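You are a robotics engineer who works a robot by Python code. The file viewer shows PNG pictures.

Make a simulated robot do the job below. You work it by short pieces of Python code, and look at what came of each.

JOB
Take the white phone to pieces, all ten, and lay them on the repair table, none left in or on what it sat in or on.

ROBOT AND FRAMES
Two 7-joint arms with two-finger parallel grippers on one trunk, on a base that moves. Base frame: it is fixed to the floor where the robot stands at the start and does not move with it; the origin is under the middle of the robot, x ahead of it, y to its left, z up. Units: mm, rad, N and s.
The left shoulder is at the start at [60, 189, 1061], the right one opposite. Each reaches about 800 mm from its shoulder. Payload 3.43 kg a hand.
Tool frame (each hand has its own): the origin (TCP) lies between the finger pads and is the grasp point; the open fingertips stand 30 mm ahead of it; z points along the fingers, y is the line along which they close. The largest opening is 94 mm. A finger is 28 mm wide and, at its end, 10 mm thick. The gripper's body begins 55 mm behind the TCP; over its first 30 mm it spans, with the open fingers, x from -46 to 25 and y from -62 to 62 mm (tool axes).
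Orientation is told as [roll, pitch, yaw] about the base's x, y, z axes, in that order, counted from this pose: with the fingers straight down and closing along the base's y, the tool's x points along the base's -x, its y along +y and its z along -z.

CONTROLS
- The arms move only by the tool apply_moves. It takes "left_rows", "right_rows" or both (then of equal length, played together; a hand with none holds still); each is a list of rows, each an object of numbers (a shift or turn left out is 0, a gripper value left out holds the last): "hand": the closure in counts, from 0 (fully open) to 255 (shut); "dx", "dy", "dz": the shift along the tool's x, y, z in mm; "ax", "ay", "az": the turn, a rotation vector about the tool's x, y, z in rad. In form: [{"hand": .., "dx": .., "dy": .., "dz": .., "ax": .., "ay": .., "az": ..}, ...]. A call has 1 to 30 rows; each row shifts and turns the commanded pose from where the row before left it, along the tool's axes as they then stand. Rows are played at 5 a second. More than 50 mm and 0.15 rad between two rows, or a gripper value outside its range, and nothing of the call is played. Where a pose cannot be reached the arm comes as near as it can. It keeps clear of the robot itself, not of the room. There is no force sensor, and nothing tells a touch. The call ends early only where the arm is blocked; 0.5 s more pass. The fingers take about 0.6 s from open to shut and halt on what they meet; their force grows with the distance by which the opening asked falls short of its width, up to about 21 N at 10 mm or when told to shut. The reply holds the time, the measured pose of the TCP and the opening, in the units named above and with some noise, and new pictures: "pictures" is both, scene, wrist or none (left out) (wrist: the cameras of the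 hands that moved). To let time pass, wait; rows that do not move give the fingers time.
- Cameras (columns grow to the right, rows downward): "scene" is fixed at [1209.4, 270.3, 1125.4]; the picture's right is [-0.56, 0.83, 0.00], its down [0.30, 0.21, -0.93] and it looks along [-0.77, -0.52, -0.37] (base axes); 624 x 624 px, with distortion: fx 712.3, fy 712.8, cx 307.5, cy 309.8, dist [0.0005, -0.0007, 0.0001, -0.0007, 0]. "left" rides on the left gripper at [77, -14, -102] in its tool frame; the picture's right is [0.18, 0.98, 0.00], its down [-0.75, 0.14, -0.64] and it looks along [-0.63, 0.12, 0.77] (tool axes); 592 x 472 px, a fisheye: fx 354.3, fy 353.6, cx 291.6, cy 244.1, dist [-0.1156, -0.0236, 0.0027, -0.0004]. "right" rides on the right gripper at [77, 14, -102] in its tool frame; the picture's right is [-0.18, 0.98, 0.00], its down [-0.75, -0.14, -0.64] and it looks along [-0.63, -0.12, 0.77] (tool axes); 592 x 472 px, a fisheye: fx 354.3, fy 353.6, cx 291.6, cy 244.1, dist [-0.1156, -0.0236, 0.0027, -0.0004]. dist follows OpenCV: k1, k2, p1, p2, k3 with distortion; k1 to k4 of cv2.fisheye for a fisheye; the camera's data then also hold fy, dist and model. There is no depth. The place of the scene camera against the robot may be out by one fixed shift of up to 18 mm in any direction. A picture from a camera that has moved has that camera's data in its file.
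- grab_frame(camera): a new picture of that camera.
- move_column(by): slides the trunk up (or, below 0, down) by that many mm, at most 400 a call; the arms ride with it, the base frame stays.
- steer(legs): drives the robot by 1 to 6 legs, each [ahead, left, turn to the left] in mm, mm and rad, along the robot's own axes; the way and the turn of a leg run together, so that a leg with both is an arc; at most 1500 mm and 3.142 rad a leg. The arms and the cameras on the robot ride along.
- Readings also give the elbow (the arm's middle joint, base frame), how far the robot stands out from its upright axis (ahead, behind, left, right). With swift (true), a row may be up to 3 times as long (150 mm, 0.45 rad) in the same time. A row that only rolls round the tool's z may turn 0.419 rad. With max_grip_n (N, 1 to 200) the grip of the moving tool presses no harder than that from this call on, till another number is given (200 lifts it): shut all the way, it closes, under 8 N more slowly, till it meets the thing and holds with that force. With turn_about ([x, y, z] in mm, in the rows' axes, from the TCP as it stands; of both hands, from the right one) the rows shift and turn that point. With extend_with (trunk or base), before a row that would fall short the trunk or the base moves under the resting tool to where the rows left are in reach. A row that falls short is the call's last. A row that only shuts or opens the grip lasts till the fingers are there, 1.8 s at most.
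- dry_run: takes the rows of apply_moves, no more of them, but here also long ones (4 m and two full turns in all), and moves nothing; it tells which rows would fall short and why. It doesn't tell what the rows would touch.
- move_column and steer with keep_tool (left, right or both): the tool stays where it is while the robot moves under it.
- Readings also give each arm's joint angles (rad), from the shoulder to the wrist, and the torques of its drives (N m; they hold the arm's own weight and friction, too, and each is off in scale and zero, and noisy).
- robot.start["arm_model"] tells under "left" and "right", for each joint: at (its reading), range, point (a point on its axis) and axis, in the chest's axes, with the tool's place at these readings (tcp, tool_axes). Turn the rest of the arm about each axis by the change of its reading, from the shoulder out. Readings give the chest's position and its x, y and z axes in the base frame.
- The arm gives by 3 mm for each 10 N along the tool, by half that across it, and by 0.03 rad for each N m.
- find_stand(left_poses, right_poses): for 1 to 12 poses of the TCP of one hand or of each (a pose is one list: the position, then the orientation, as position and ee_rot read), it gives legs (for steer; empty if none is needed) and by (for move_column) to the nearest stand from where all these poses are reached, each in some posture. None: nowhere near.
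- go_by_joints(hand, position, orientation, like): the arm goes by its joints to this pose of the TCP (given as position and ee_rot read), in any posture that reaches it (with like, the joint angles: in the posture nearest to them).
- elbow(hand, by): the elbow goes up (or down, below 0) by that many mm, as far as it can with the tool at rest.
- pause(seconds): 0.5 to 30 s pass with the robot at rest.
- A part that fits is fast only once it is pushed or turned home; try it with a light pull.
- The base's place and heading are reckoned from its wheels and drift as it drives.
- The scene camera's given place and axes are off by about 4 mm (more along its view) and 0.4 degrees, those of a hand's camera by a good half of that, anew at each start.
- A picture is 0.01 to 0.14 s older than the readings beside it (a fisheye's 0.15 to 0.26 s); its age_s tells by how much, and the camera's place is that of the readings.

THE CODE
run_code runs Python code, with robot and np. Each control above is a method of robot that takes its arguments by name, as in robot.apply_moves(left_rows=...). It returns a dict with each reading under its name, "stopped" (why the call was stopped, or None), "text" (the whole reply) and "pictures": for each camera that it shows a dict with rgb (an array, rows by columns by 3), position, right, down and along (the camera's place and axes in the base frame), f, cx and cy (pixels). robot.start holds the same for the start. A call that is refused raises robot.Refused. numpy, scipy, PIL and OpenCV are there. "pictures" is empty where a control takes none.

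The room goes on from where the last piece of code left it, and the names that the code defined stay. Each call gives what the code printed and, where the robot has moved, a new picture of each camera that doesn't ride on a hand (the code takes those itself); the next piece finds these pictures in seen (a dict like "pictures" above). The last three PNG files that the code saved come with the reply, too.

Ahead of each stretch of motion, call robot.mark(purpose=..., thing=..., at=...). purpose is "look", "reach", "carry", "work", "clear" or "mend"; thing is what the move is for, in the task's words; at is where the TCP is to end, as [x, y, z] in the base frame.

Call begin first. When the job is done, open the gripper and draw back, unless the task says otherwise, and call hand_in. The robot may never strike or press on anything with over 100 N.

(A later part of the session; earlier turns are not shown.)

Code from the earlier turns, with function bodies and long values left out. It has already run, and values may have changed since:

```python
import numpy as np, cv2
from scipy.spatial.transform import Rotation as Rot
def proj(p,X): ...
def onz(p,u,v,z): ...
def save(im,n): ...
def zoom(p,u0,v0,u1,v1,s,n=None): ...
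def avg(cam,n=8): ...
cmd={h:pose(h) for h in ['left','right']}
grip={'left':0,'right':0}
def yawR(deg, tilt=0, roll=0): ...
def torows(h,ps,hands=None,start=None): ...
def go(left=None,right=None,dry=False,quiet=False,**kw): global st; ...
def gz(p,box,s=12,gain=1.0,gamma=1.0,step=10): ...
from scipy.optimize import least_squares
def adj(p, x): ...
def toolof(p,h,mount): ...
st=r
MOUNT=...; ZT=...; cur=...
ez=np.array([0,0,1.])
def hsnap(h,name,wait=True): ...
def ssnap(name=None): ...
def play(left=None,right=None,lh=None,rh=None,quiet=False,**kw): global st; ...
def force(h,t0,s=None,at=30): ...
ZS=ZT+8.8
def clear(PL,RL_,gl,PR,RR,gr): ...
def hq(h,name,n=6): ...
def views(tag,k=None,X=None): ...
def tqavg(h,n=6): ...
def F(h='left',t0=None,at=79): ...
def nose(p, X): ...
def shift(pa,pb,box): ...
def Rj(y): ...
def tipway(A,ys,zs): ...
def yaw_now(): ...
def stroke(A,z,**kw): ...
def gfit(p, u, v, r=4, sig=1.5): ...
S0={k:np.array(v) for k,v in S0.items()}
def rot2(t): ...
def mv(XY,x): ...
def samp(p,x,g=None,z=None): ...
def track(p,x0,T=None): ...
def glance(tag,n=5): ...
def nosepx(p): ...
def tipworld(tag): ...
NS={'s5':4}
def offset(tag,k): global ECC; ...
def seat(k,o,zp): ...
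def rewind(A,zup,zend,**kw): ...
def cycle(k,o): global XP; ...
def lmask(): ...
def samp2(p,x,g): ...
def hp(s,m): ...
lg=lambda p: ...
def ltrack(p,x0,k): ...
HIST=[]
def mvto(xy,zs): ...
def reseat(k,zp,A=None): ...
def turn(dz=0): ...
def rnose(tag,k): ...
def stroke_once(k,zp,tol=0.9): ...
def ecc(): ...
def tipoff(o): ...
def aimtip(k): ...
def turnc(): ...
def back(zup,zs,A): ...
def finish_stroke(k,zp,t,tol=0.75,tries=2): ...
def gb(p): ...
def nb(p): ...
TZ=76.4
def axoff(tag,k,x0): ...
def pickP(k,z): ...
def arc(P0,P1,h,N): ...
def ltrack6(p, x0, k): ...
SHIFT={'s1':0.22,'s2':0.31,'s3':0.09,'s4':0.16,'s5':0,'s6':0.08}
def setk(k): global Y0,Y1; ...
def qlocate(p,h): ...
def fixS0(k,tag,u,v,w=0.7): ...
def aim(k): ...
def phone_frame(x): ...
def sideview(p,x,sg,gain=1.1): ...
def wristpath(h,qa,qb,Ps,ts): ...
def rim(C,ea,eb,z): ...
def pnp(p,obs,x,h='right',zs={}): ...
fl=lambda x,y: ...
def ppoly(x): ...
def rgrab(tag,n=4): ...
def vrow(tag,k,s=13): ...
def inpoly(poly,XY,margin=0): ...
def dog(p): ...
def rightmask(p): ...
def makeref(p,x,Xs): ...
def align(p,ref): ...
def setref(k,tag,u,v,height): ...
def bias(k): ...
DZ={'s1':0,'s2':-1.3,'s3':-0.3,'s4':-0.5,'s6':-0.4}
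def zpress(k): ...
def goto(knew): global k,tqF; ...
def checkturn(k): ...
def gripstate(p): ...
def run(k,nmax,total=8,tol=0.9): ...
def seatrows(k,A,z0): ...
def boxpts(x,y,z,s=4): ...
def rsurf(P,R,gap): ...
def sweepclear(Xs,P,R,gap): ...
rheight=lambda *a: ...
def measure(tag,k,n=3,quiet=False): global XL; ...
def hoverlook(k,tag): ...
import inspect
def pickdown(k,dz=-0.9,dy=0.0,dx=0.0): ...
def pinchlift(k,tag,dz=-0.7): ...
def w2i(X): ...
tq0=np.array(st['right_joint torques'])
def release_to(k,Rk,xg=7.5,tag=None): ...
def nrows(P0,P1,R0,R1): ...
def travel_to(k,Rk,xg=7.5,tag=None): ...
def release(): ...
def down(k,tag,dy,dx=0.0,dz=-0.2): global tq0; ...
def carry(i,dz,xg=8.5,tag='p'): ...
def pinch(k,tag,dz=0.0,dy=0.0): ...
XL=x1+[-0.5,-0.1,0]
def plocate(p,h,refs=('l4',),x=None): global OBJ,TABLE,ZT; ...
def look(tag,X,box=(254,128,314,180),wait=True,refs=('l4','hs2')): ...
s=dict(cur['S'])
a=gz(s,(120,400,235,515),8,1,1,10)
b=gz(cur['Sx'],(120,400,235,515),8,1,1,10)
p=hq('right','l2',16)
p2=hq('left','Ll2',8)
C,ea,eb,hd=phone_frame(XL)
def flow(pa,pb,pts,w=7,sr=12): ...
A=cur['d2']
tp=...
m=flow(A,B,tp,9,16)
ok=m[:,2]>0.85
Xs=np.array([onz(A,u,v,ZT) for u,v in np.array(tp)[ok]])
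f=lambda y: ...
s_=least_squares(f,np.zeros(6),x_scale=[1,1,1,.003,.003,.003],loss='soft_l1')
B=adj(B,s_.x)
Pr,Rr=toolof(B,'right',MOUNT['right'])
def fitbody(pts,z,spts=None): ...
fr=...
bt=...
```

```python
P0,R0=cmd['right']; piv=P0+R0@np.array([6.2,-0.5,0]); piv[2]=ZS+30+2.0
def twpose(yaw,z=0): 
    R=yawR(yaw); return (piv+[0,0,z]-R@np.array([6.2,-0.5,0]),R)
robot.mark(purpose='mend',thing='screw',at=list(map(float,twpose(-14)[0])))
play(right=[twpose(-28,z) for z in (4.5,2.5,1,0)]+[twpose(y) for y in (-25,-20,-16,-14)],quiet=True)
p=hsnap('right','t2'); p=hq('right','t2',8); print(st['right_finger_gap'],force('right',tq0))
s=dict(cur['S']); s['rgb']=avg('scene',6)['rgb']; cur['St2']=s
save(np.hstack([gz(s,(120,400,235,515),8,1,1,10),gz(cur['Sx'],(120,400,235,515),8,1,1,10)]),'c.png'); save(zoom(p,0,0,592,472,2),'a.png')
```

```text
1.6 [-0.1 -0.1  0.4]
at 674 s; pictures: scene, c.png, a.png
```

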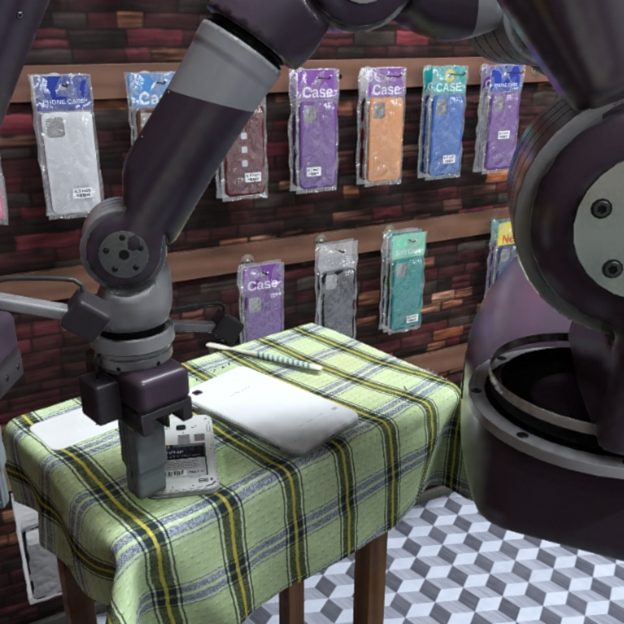

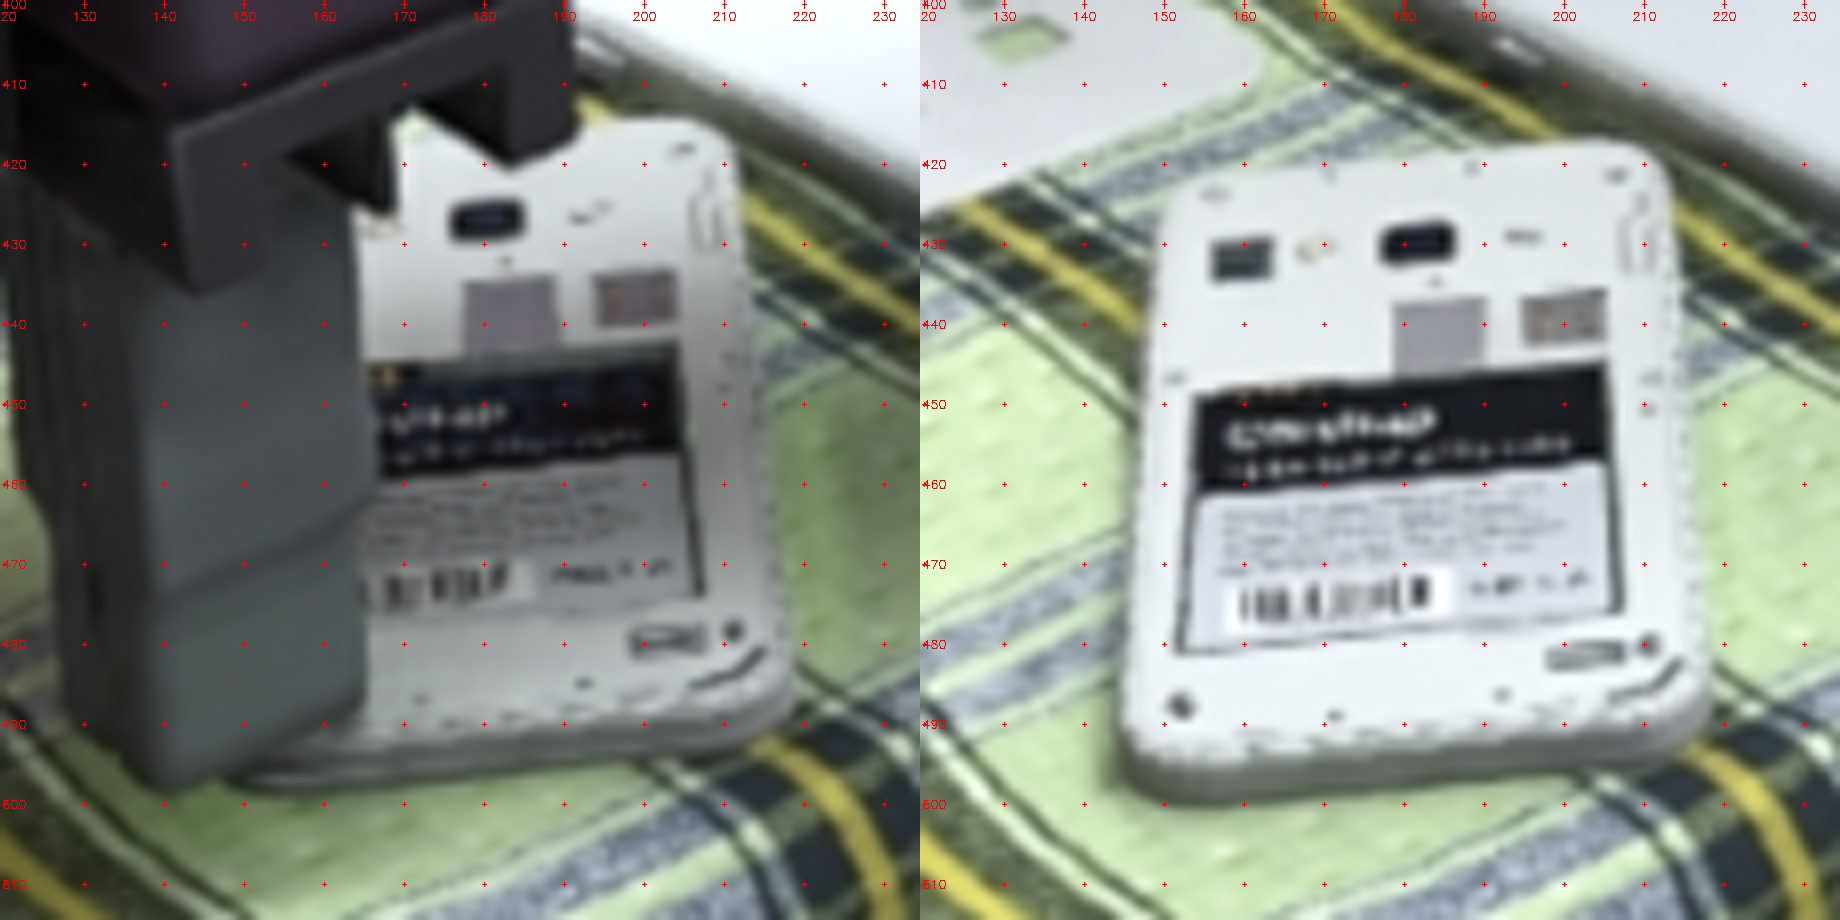

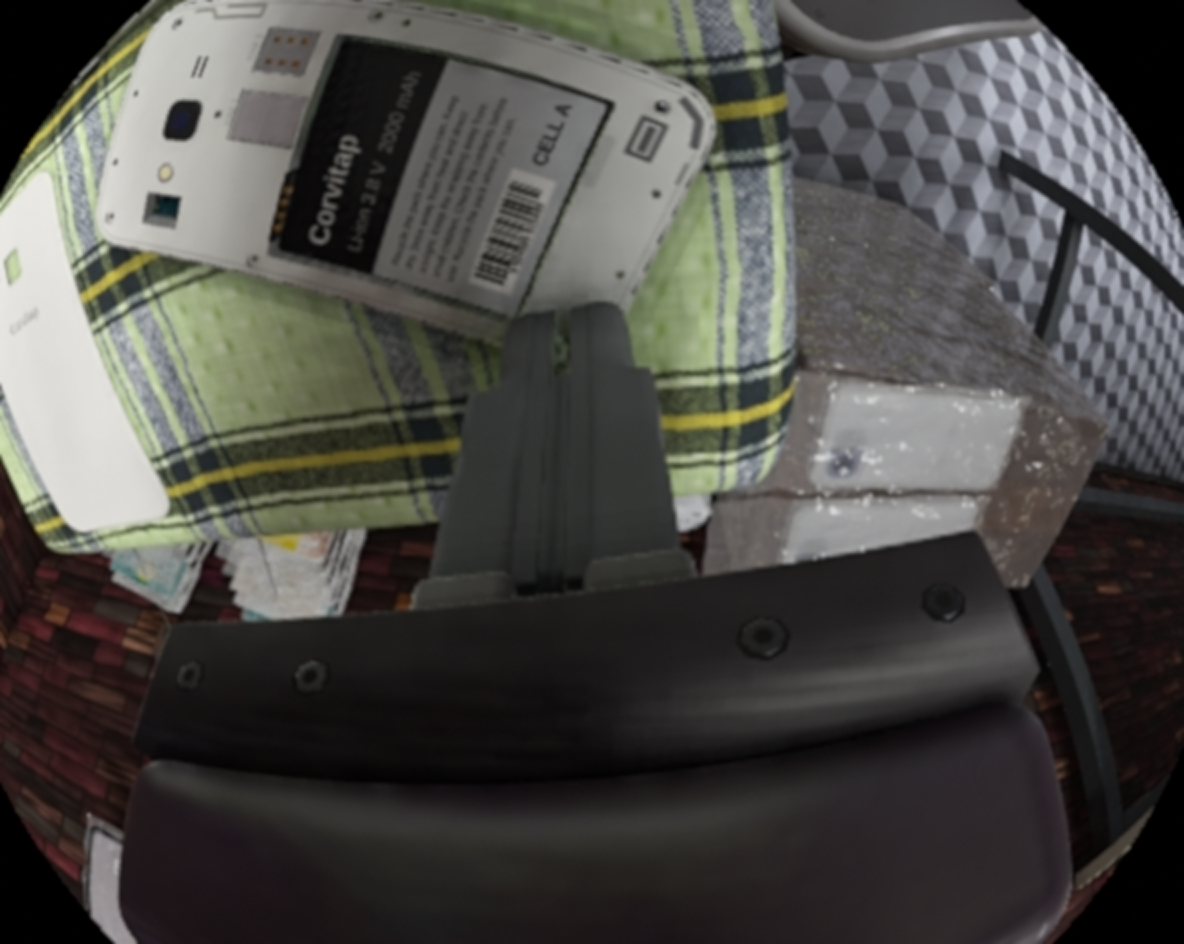

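```python
print(NS,DZ,SHIFT)
for h in HIST:
    print(h[0],h[1],'o',np.round(h[3],2),'hand',np.round(h[5],2),'cmdz',round(h[2][2]-ZS-TZ,2),'match',round(h[7],3))
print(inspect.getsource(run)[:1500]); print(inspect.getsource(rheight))
```

```text
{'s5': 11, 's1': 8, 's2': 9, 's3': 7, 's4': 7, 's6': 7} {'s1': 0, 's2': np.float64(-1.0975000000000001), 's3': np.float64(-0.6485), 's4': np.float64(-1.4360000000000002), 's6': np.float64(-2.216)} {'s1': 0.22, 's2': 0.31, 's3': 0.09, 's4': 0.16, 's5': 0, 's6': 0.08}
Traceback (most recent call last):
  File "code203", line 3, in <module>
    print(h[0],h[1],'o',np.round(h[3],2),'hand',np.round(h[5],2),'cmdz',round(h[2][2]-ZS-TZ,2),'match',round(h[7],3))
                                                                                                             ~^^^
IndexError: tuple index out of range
at 674 s; pictures: none, as the robot has not moved
```

```python
ys=np.linspace(-14,50,9)[1:]
print([round(clear(*cmd['left'],11,*twpose(y),2)) for y in np.linspace(-14,130,10)])
print(robot.dry_run(right_rows=torows('right',[twpose(y) for y in np.linspace(-14,120,18)[1:]]))['text'])
robot.mark(purpose='work',thing='screw',at=list(map(float,twpose(50)[0])))
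play(right=[twpose(y) for y in ys],quiet=True)
def tl(tag):
    p=hsnap('right',tag); p=hq('right',tag,6); print(st['right_finger_gap'],force('right',tq0),st['right_joint angles'])
    s=dict(cur['S']); s['rgb']=avg('scene',6)['rgb']; cur['S'+tag]=s
    save(np.hstack([gz(s,(120,400,235,515),8,1,1,10),gz(cur['St2'],(120,400,235,515),8,1,1,10)]),'c.png'); save(zoom(p,0,0,592,472,2),'a.png'); return p
p=tl('t2b')
```

```text
[47, 49, 44, 32, 21, 32, 39, 39, 39, 50]
every row is in reach
1.6 [ 0.1  0.  -0.4] [-0.695, 0.909, 0.298, 1.34, -0.007, 0.592, -1.609]
at 677 s; pictures: scene, c.png, a.png
```

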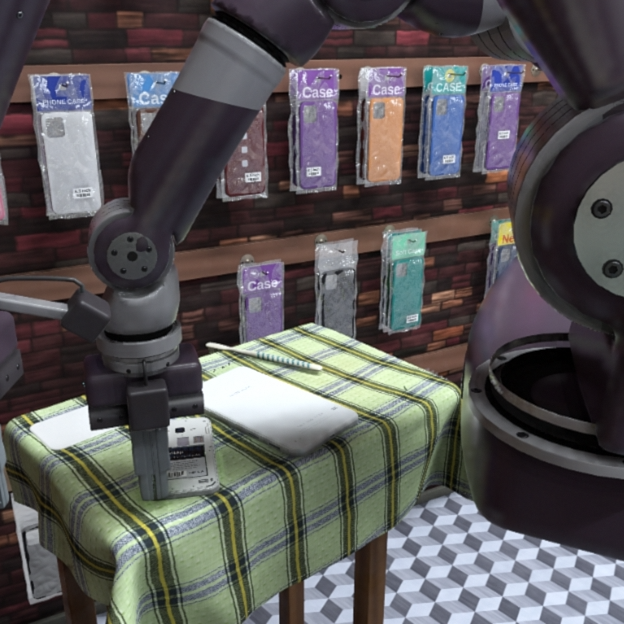

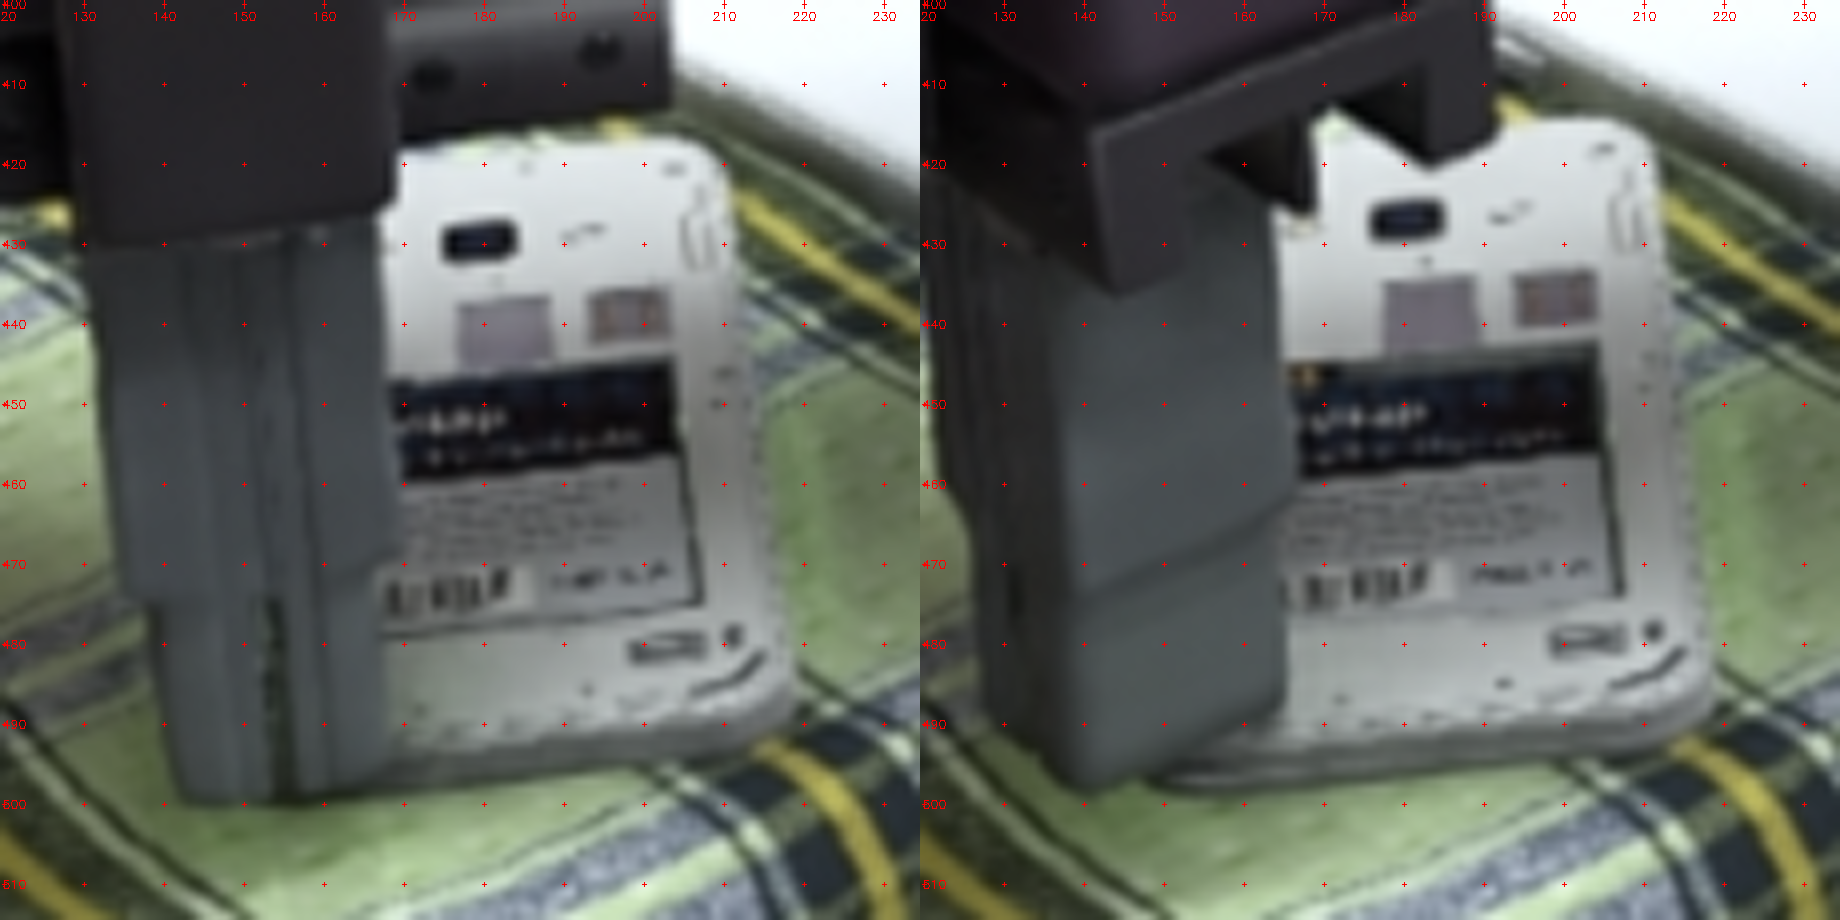

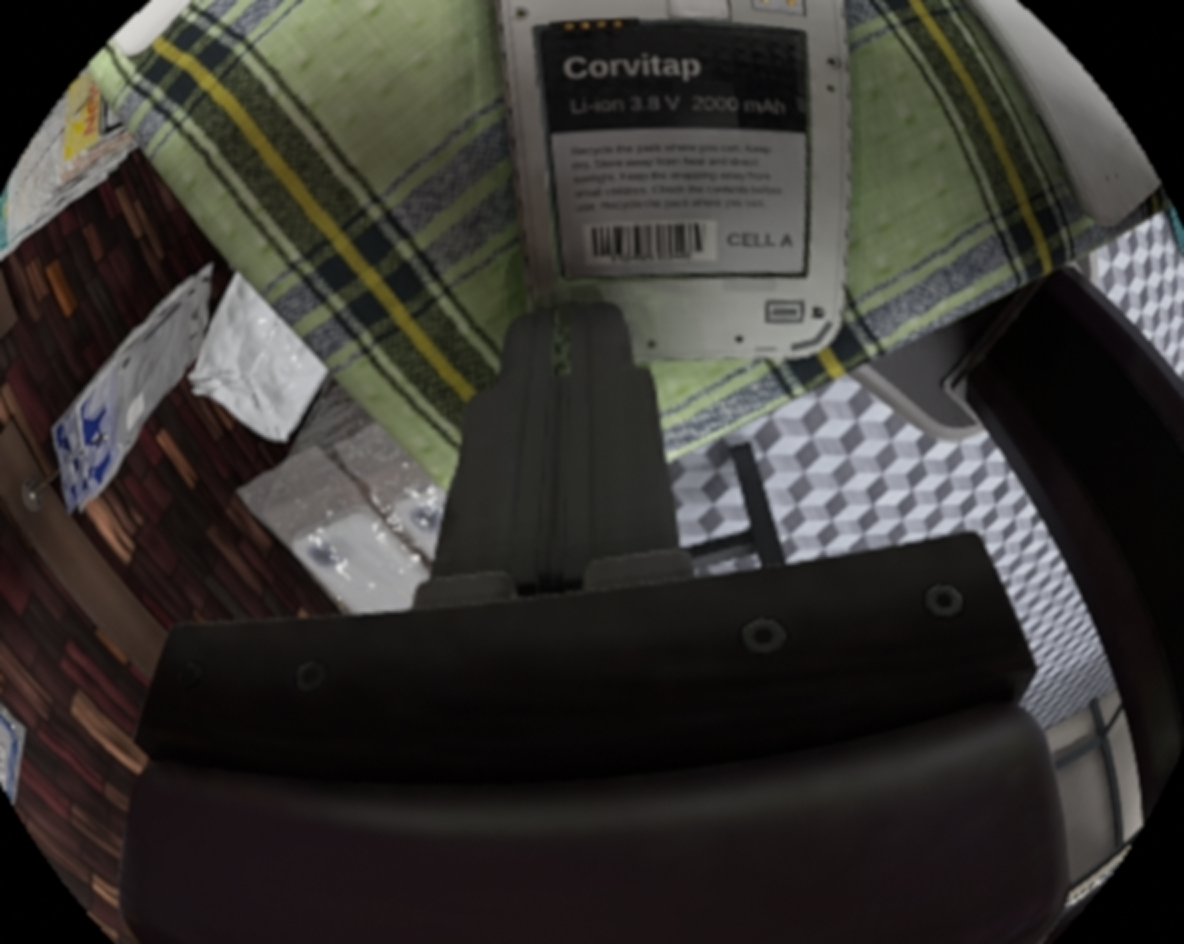

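```python
robot.mark(purpose='carry',thing='screw',at=list(map(float,twpose(50,4.5)[0])))
play(right=[twpose(50,z) for z in (1.2,2.8,4.5)],quiet=True)
cur['St2']=cur['St2b']; p=tl('t2c'); save(gz(p,(254,128,314,190),14,2.5,0.9,5),'b.png')
```

```text
1.6 [ 0.2  0.  -0.5] [-0.693, 0.901, 0.297, 1.344, -0.005, 0.602, -1.613]
at 678 s; pictures: scene, c.png, a.png, b.png
```

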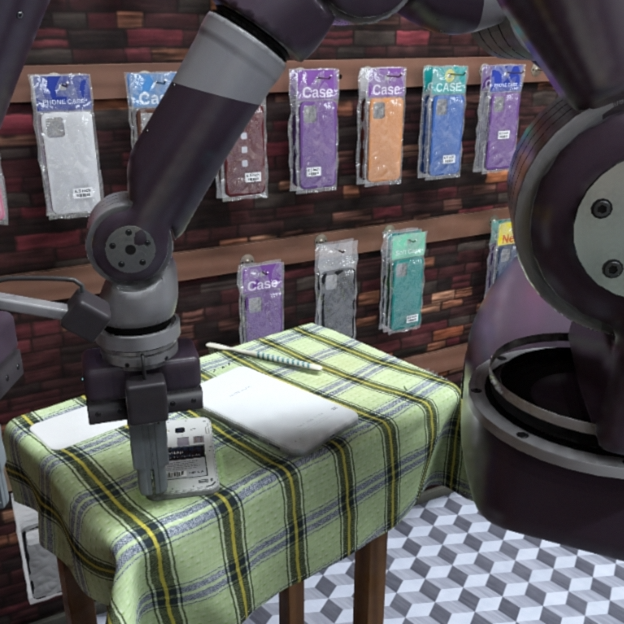

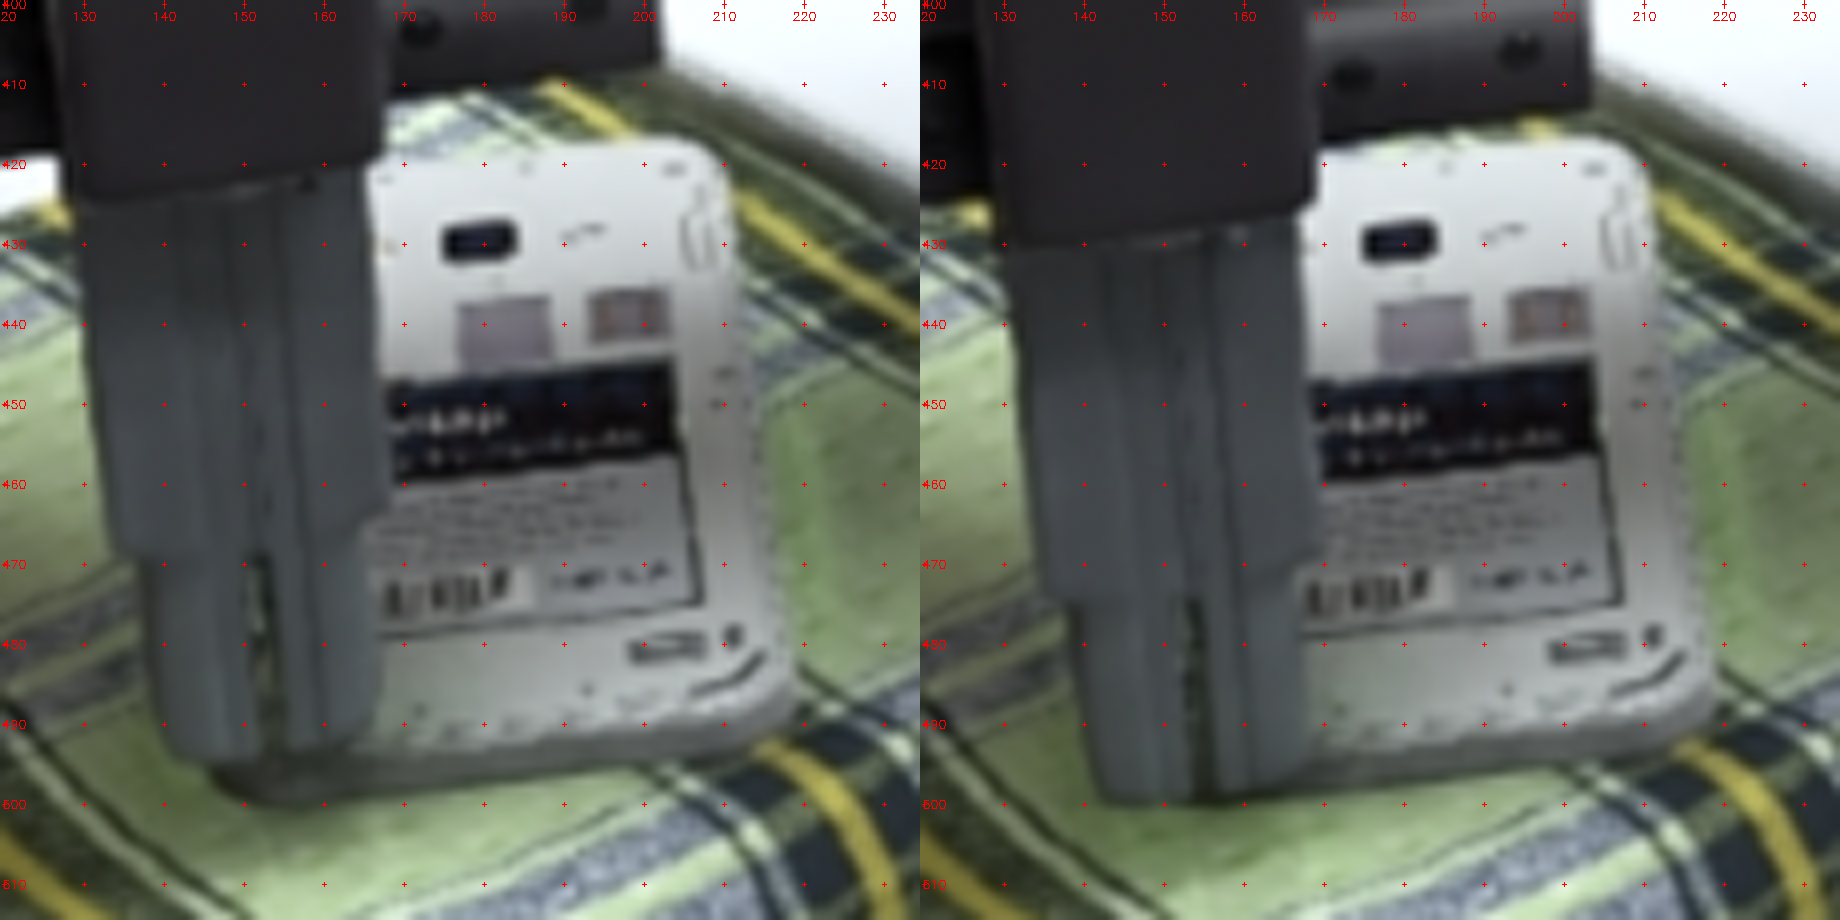

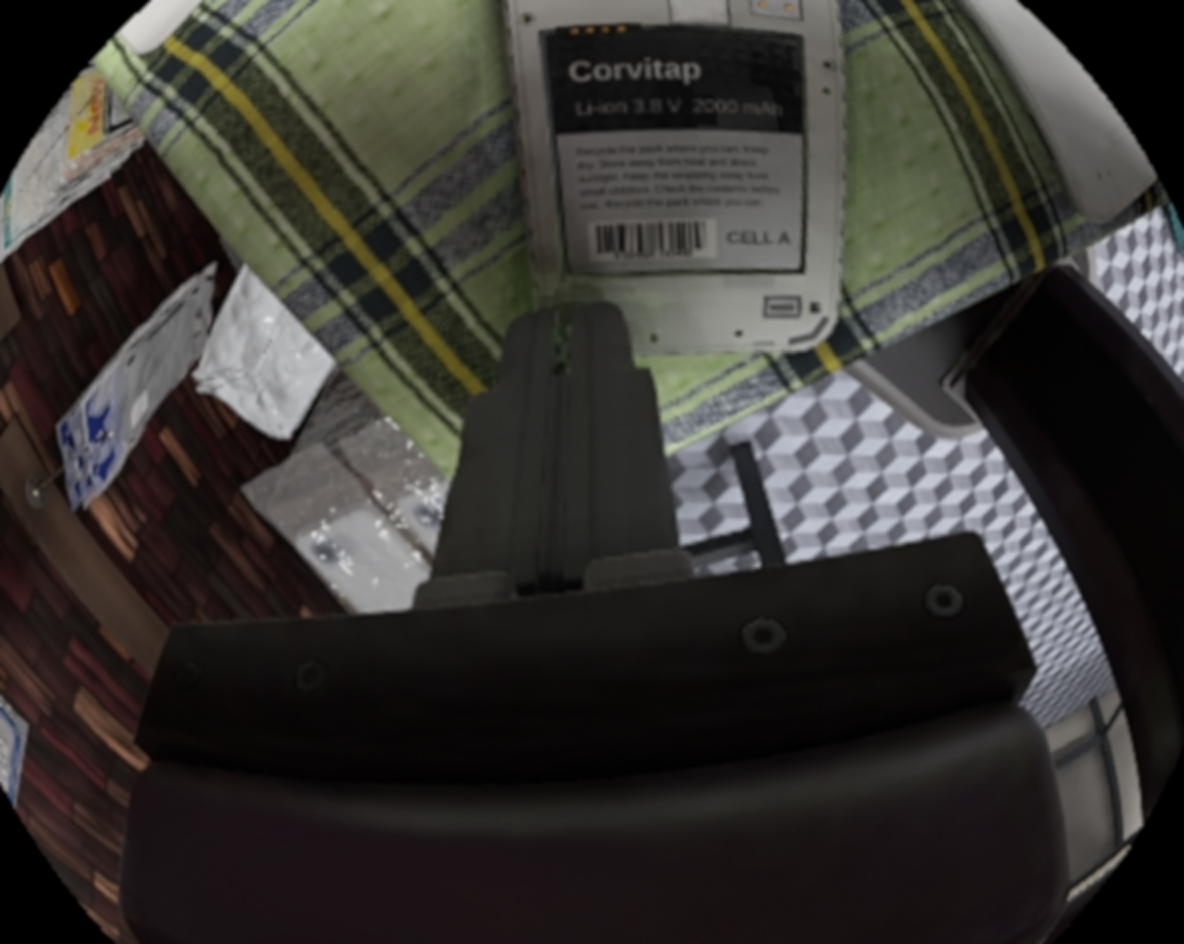

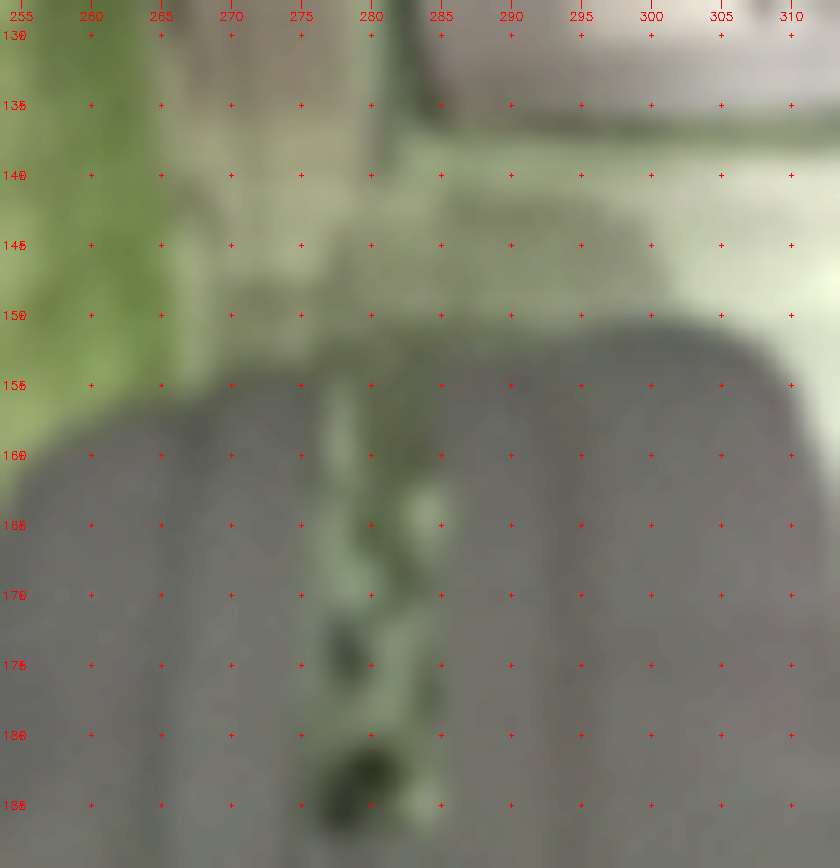

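```python
p=carry(4,1.7,6.5,'p2')
save(gz(p,(234,60,334,190),7,1.3,1.0,10),'c.png')
x1,e=track(ssnap('Sx'),XL); x1,e=track(cur['Sx'],x1); print(x1,e); XL=x1+[-0.5,-0.1,0]
print(phone_frame(XL)); save(gz(cur['Sx'],(120,400,235,515),8,1,1,10),'b.png')
```

```text
stopped None gap 1.6 reading [ 0.6 -1.4  0.6]
[-12.43594843   0.43600006   0.44487749] 0.02035045623779297
(array([ 757.28761898, -195.86819681,  738.54293718]), array([0.72429699, 0.68948812, 0.        ]), array([-0.68948812,  0.72429699,  0.        ]), np.float64(43.5896026232455))
at 683 s; pictures: scene, c.png, b.png
```

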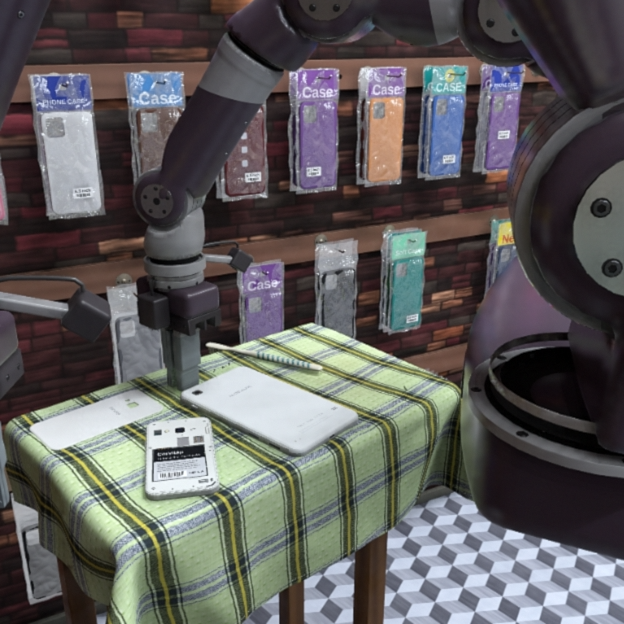

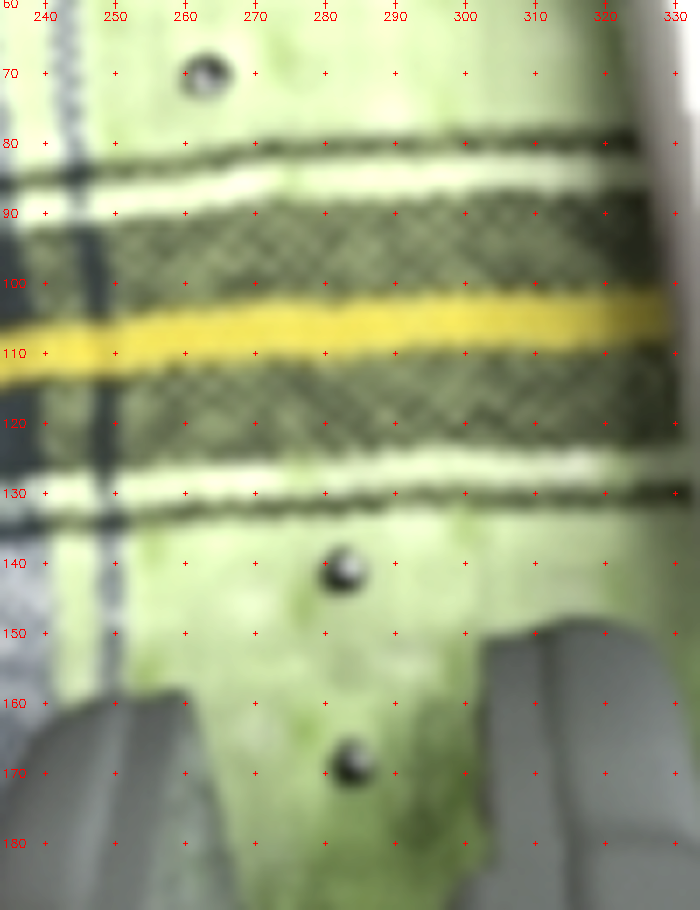

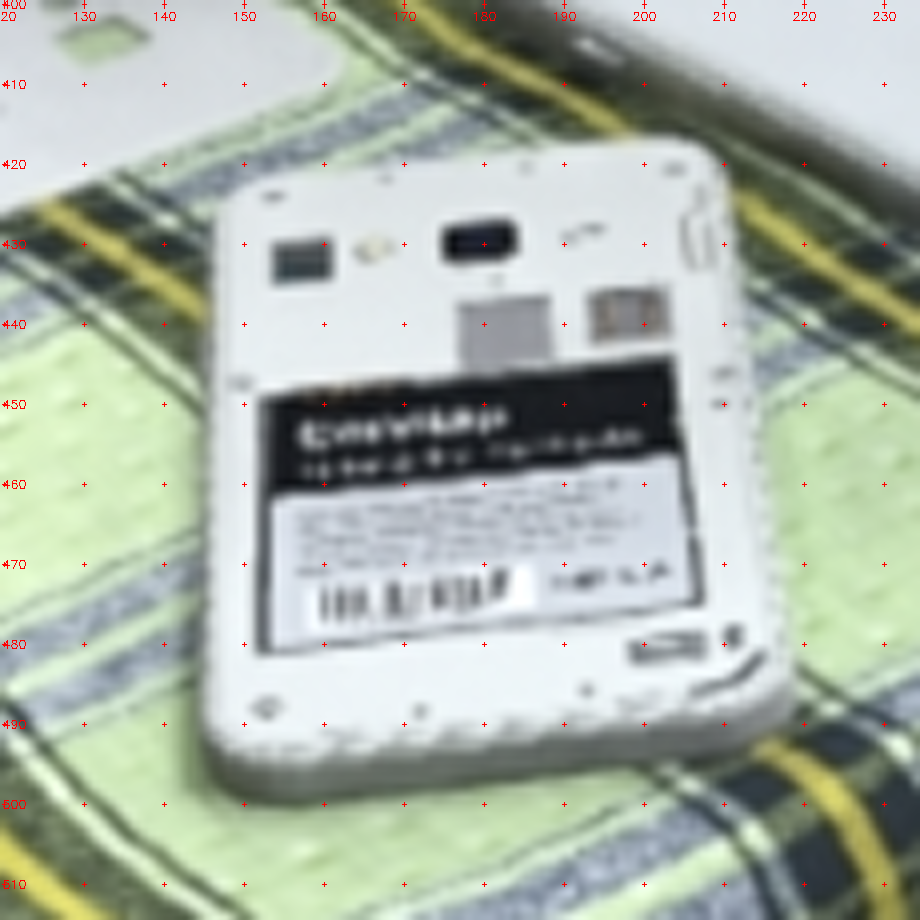

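```python
print(st['right_finger_gap'],grip)
d=np.abs(cur['Sx']['rgb'].astype(float)-cur['S']['rgb']).mean(2); save(np.clip(cv2.resize(d[320:480,160:380],None,fx=4,fy=4)*4,0,255).astype(np.uint8),'c.png')
def look(tag,X,box=(254,128,314,180),wait=True,refs=None):
    p=hsnap('right',tag,wait); hq('right',tag,8)
    cur[tag]=p=plocate(cur[tag],'right',refs) if refs else qlocate(cur[tag],'right')
    Pr,Rr=toolof(p,'right',MOUNT['right']); u,v=proj(p,X)
    print('located',p['nloc'],(Pr-cmd['right'][0]).round(2),'tips',(Pr[2]-30-ZS).round(2),'predicted',round(u,1),round(v,1),'in tool',(Rr.T@(X-Pr)).round(2),'gap',st['right_finger_gap'])
    save(gz(p,box,16,1.5,1.0,5),'b.png'); save(zoom(p,0,0,592,472,2),'a.png'); return p
RQ=yawR(-47); p=travel_to('s1',RQ,7.5)
```

```text
7.1 {'left': 255.0, 'right': 233.29787234042553}
stopped None
located 15 [-0.82 -1.34 -0.09] tips 6.91 predicted 287.3 159.0 in tool [ 8.2   1.38 35.96] gap 7.1
at 686 s; pictures: scene, c.png, b.png, a.png
```

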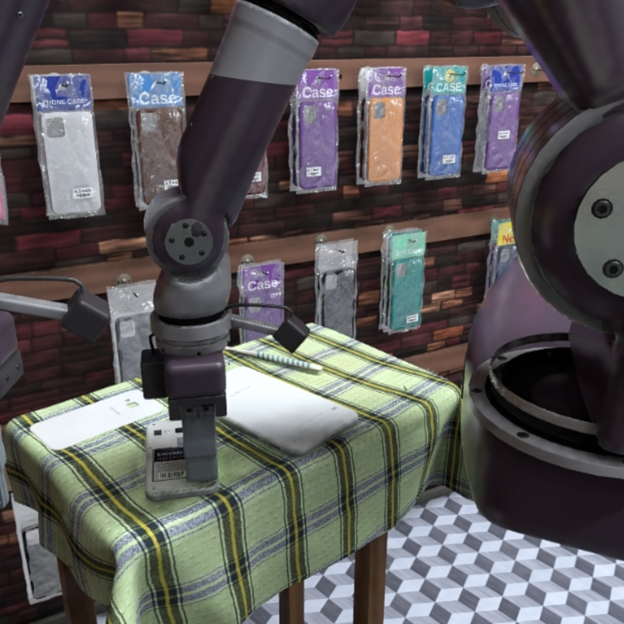

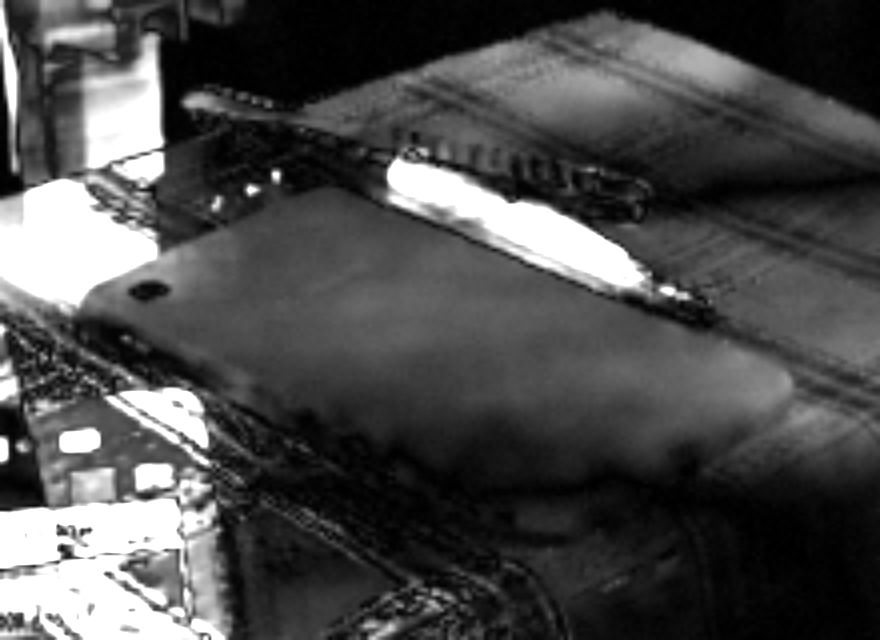

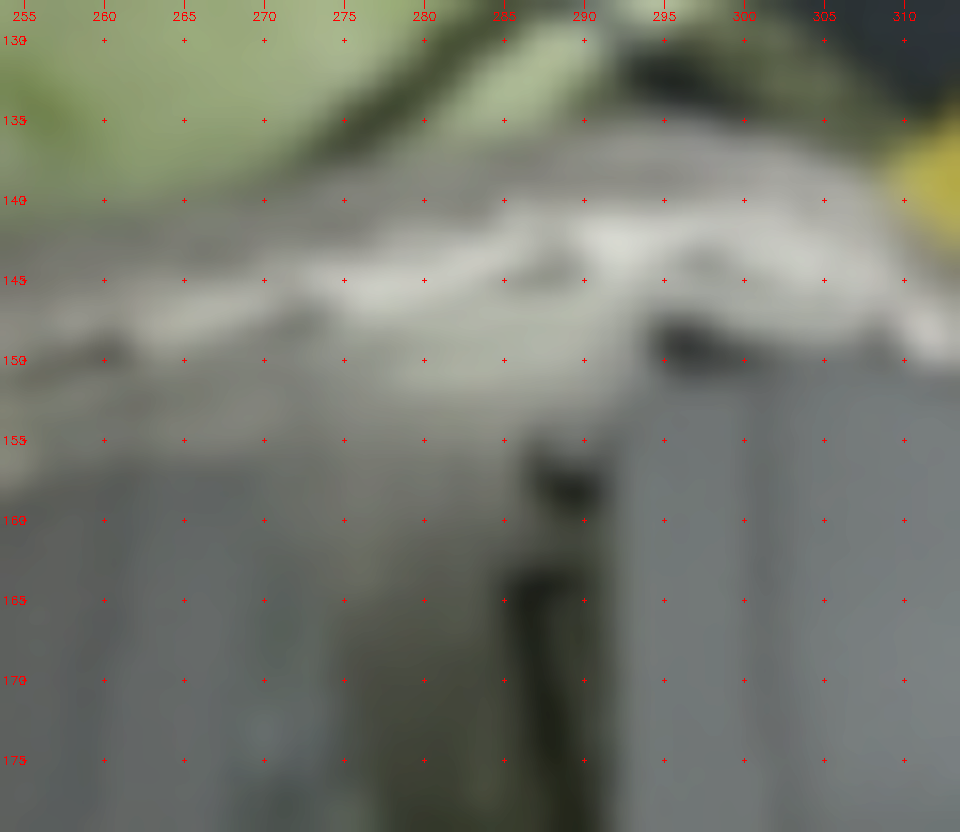

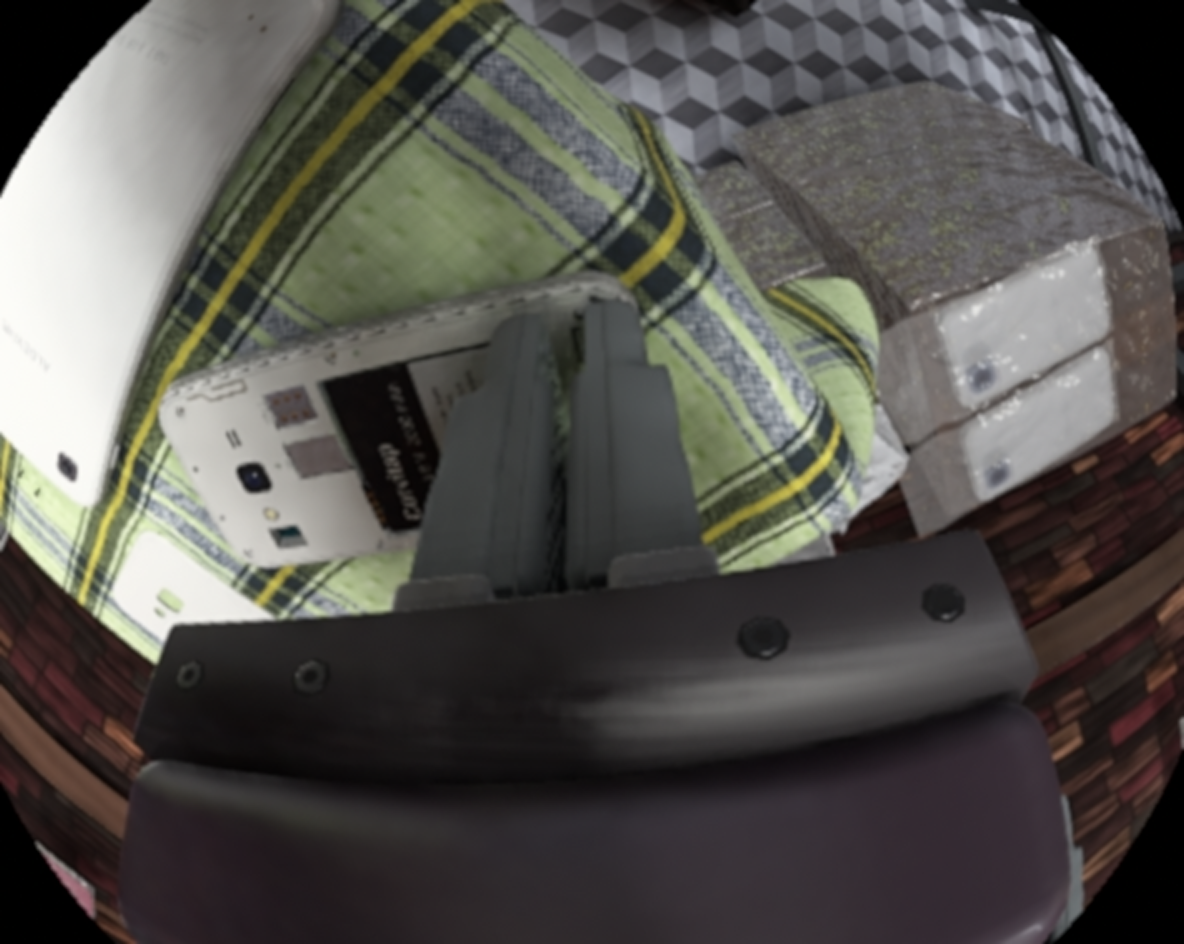

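```python
Pr,Rr=toolof(p,'right',MOUNT['right']); print(Rr.T@(onz(p,289,156.5,ZS+1.3)-Pr))
p=down('s1','d1',2.2,1.3,0.1)
```

```text
[ 9.37952171  2.34657734 35.6613688 ]
located 13 [ 0.06 -0.17 -0.15] tips -0.05 predicted 279.0 170.8 in tool [ 6.72 -2.3  28.98] gap 7.1
[-0.2 -0.1 -1. ]
at 688 s; pictures: scene, b.png, a.png
```

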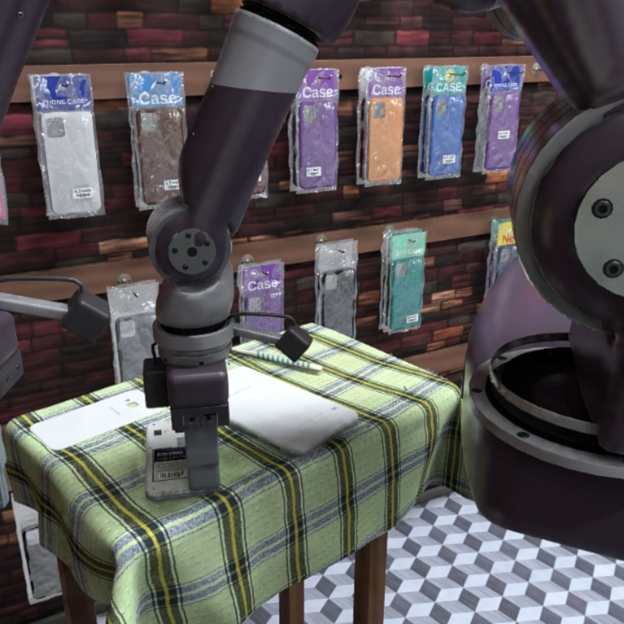

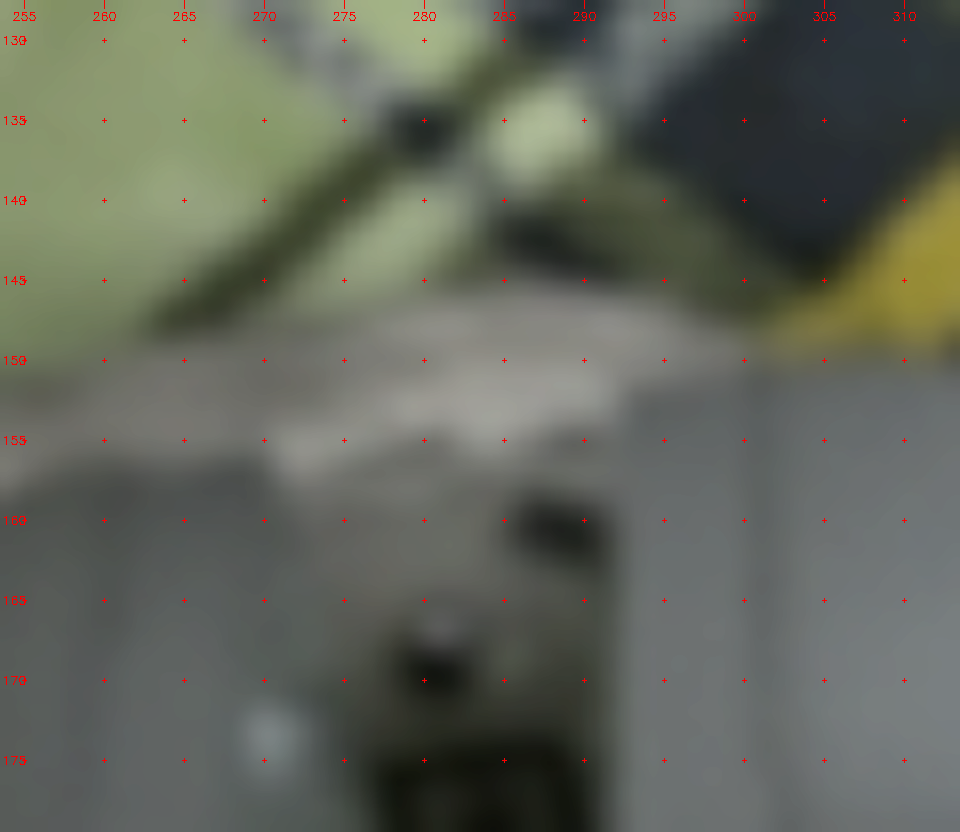

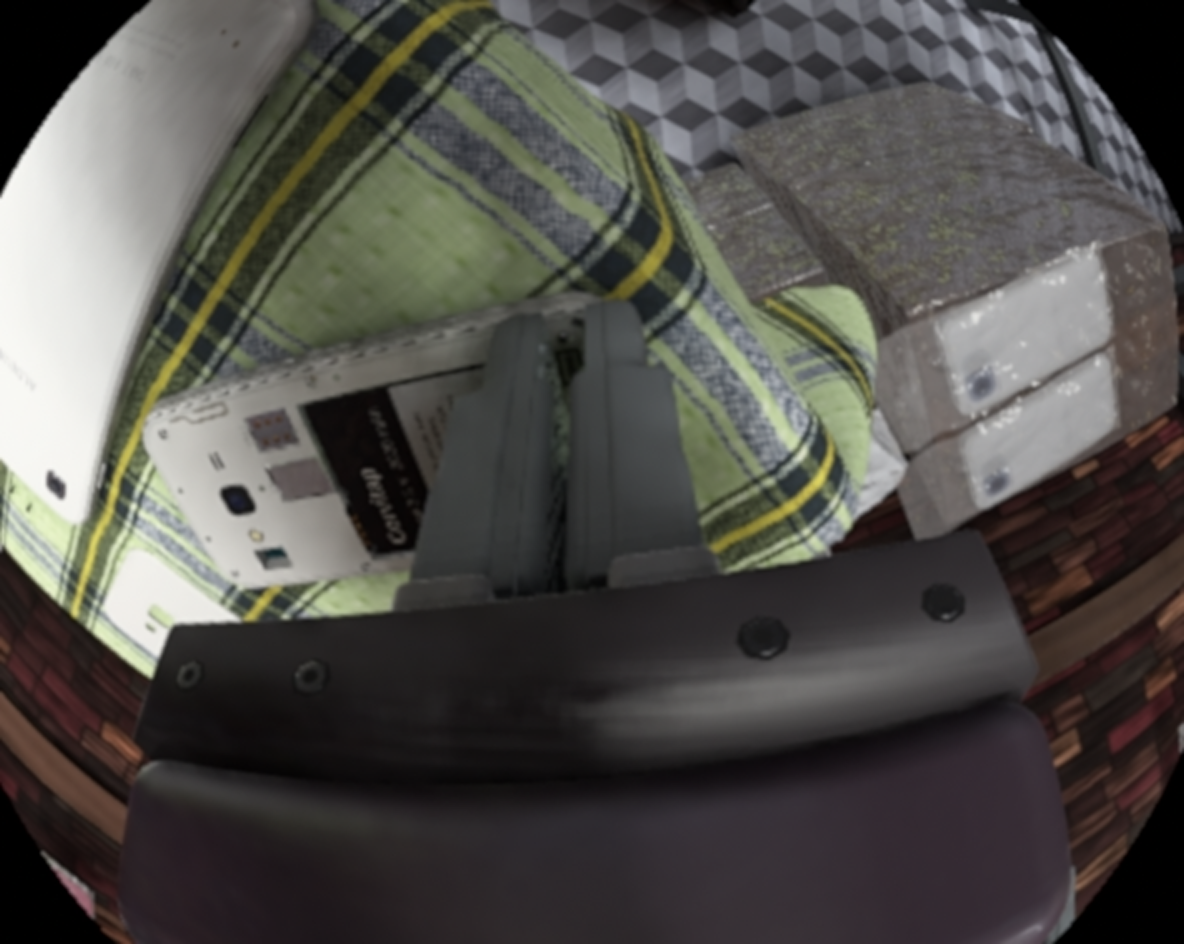

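```python
P,Rk=cmd['right']; P=P+[0,0,0.2]-0.4*Rk[:,1]
cur['St2']=ssnap('Sd1x')
go(right=[dict(P=P,R=Rk,n=1),dict(P=P,R=Rk,hand=253,n=1,ramp=False)],quiet=True); print('gap',st['right_finger_gap'],force('right',tq0))
robot.mark(purpose='carry',thing='screw',at=list(map(float,P+[0,0,4])))
play(right=[(P+[0,0,z],Rk) for z in (1.2,2.6,4)],quiet=True)
p=tl('l1'); save(gz(p,(254,128,314,190),14,2.0,0.9,5),'b.png')
```

```text
gap 1.8 [-0.9 -0.5 -1.8]
1.8 [-0.1 -0.2  0.5] [-0.682, 0.761, 0.41, 1.51, -0.005, 0.464, 0.068]
at 690 s; pictures: scene, c.png, a.png, b.png
```

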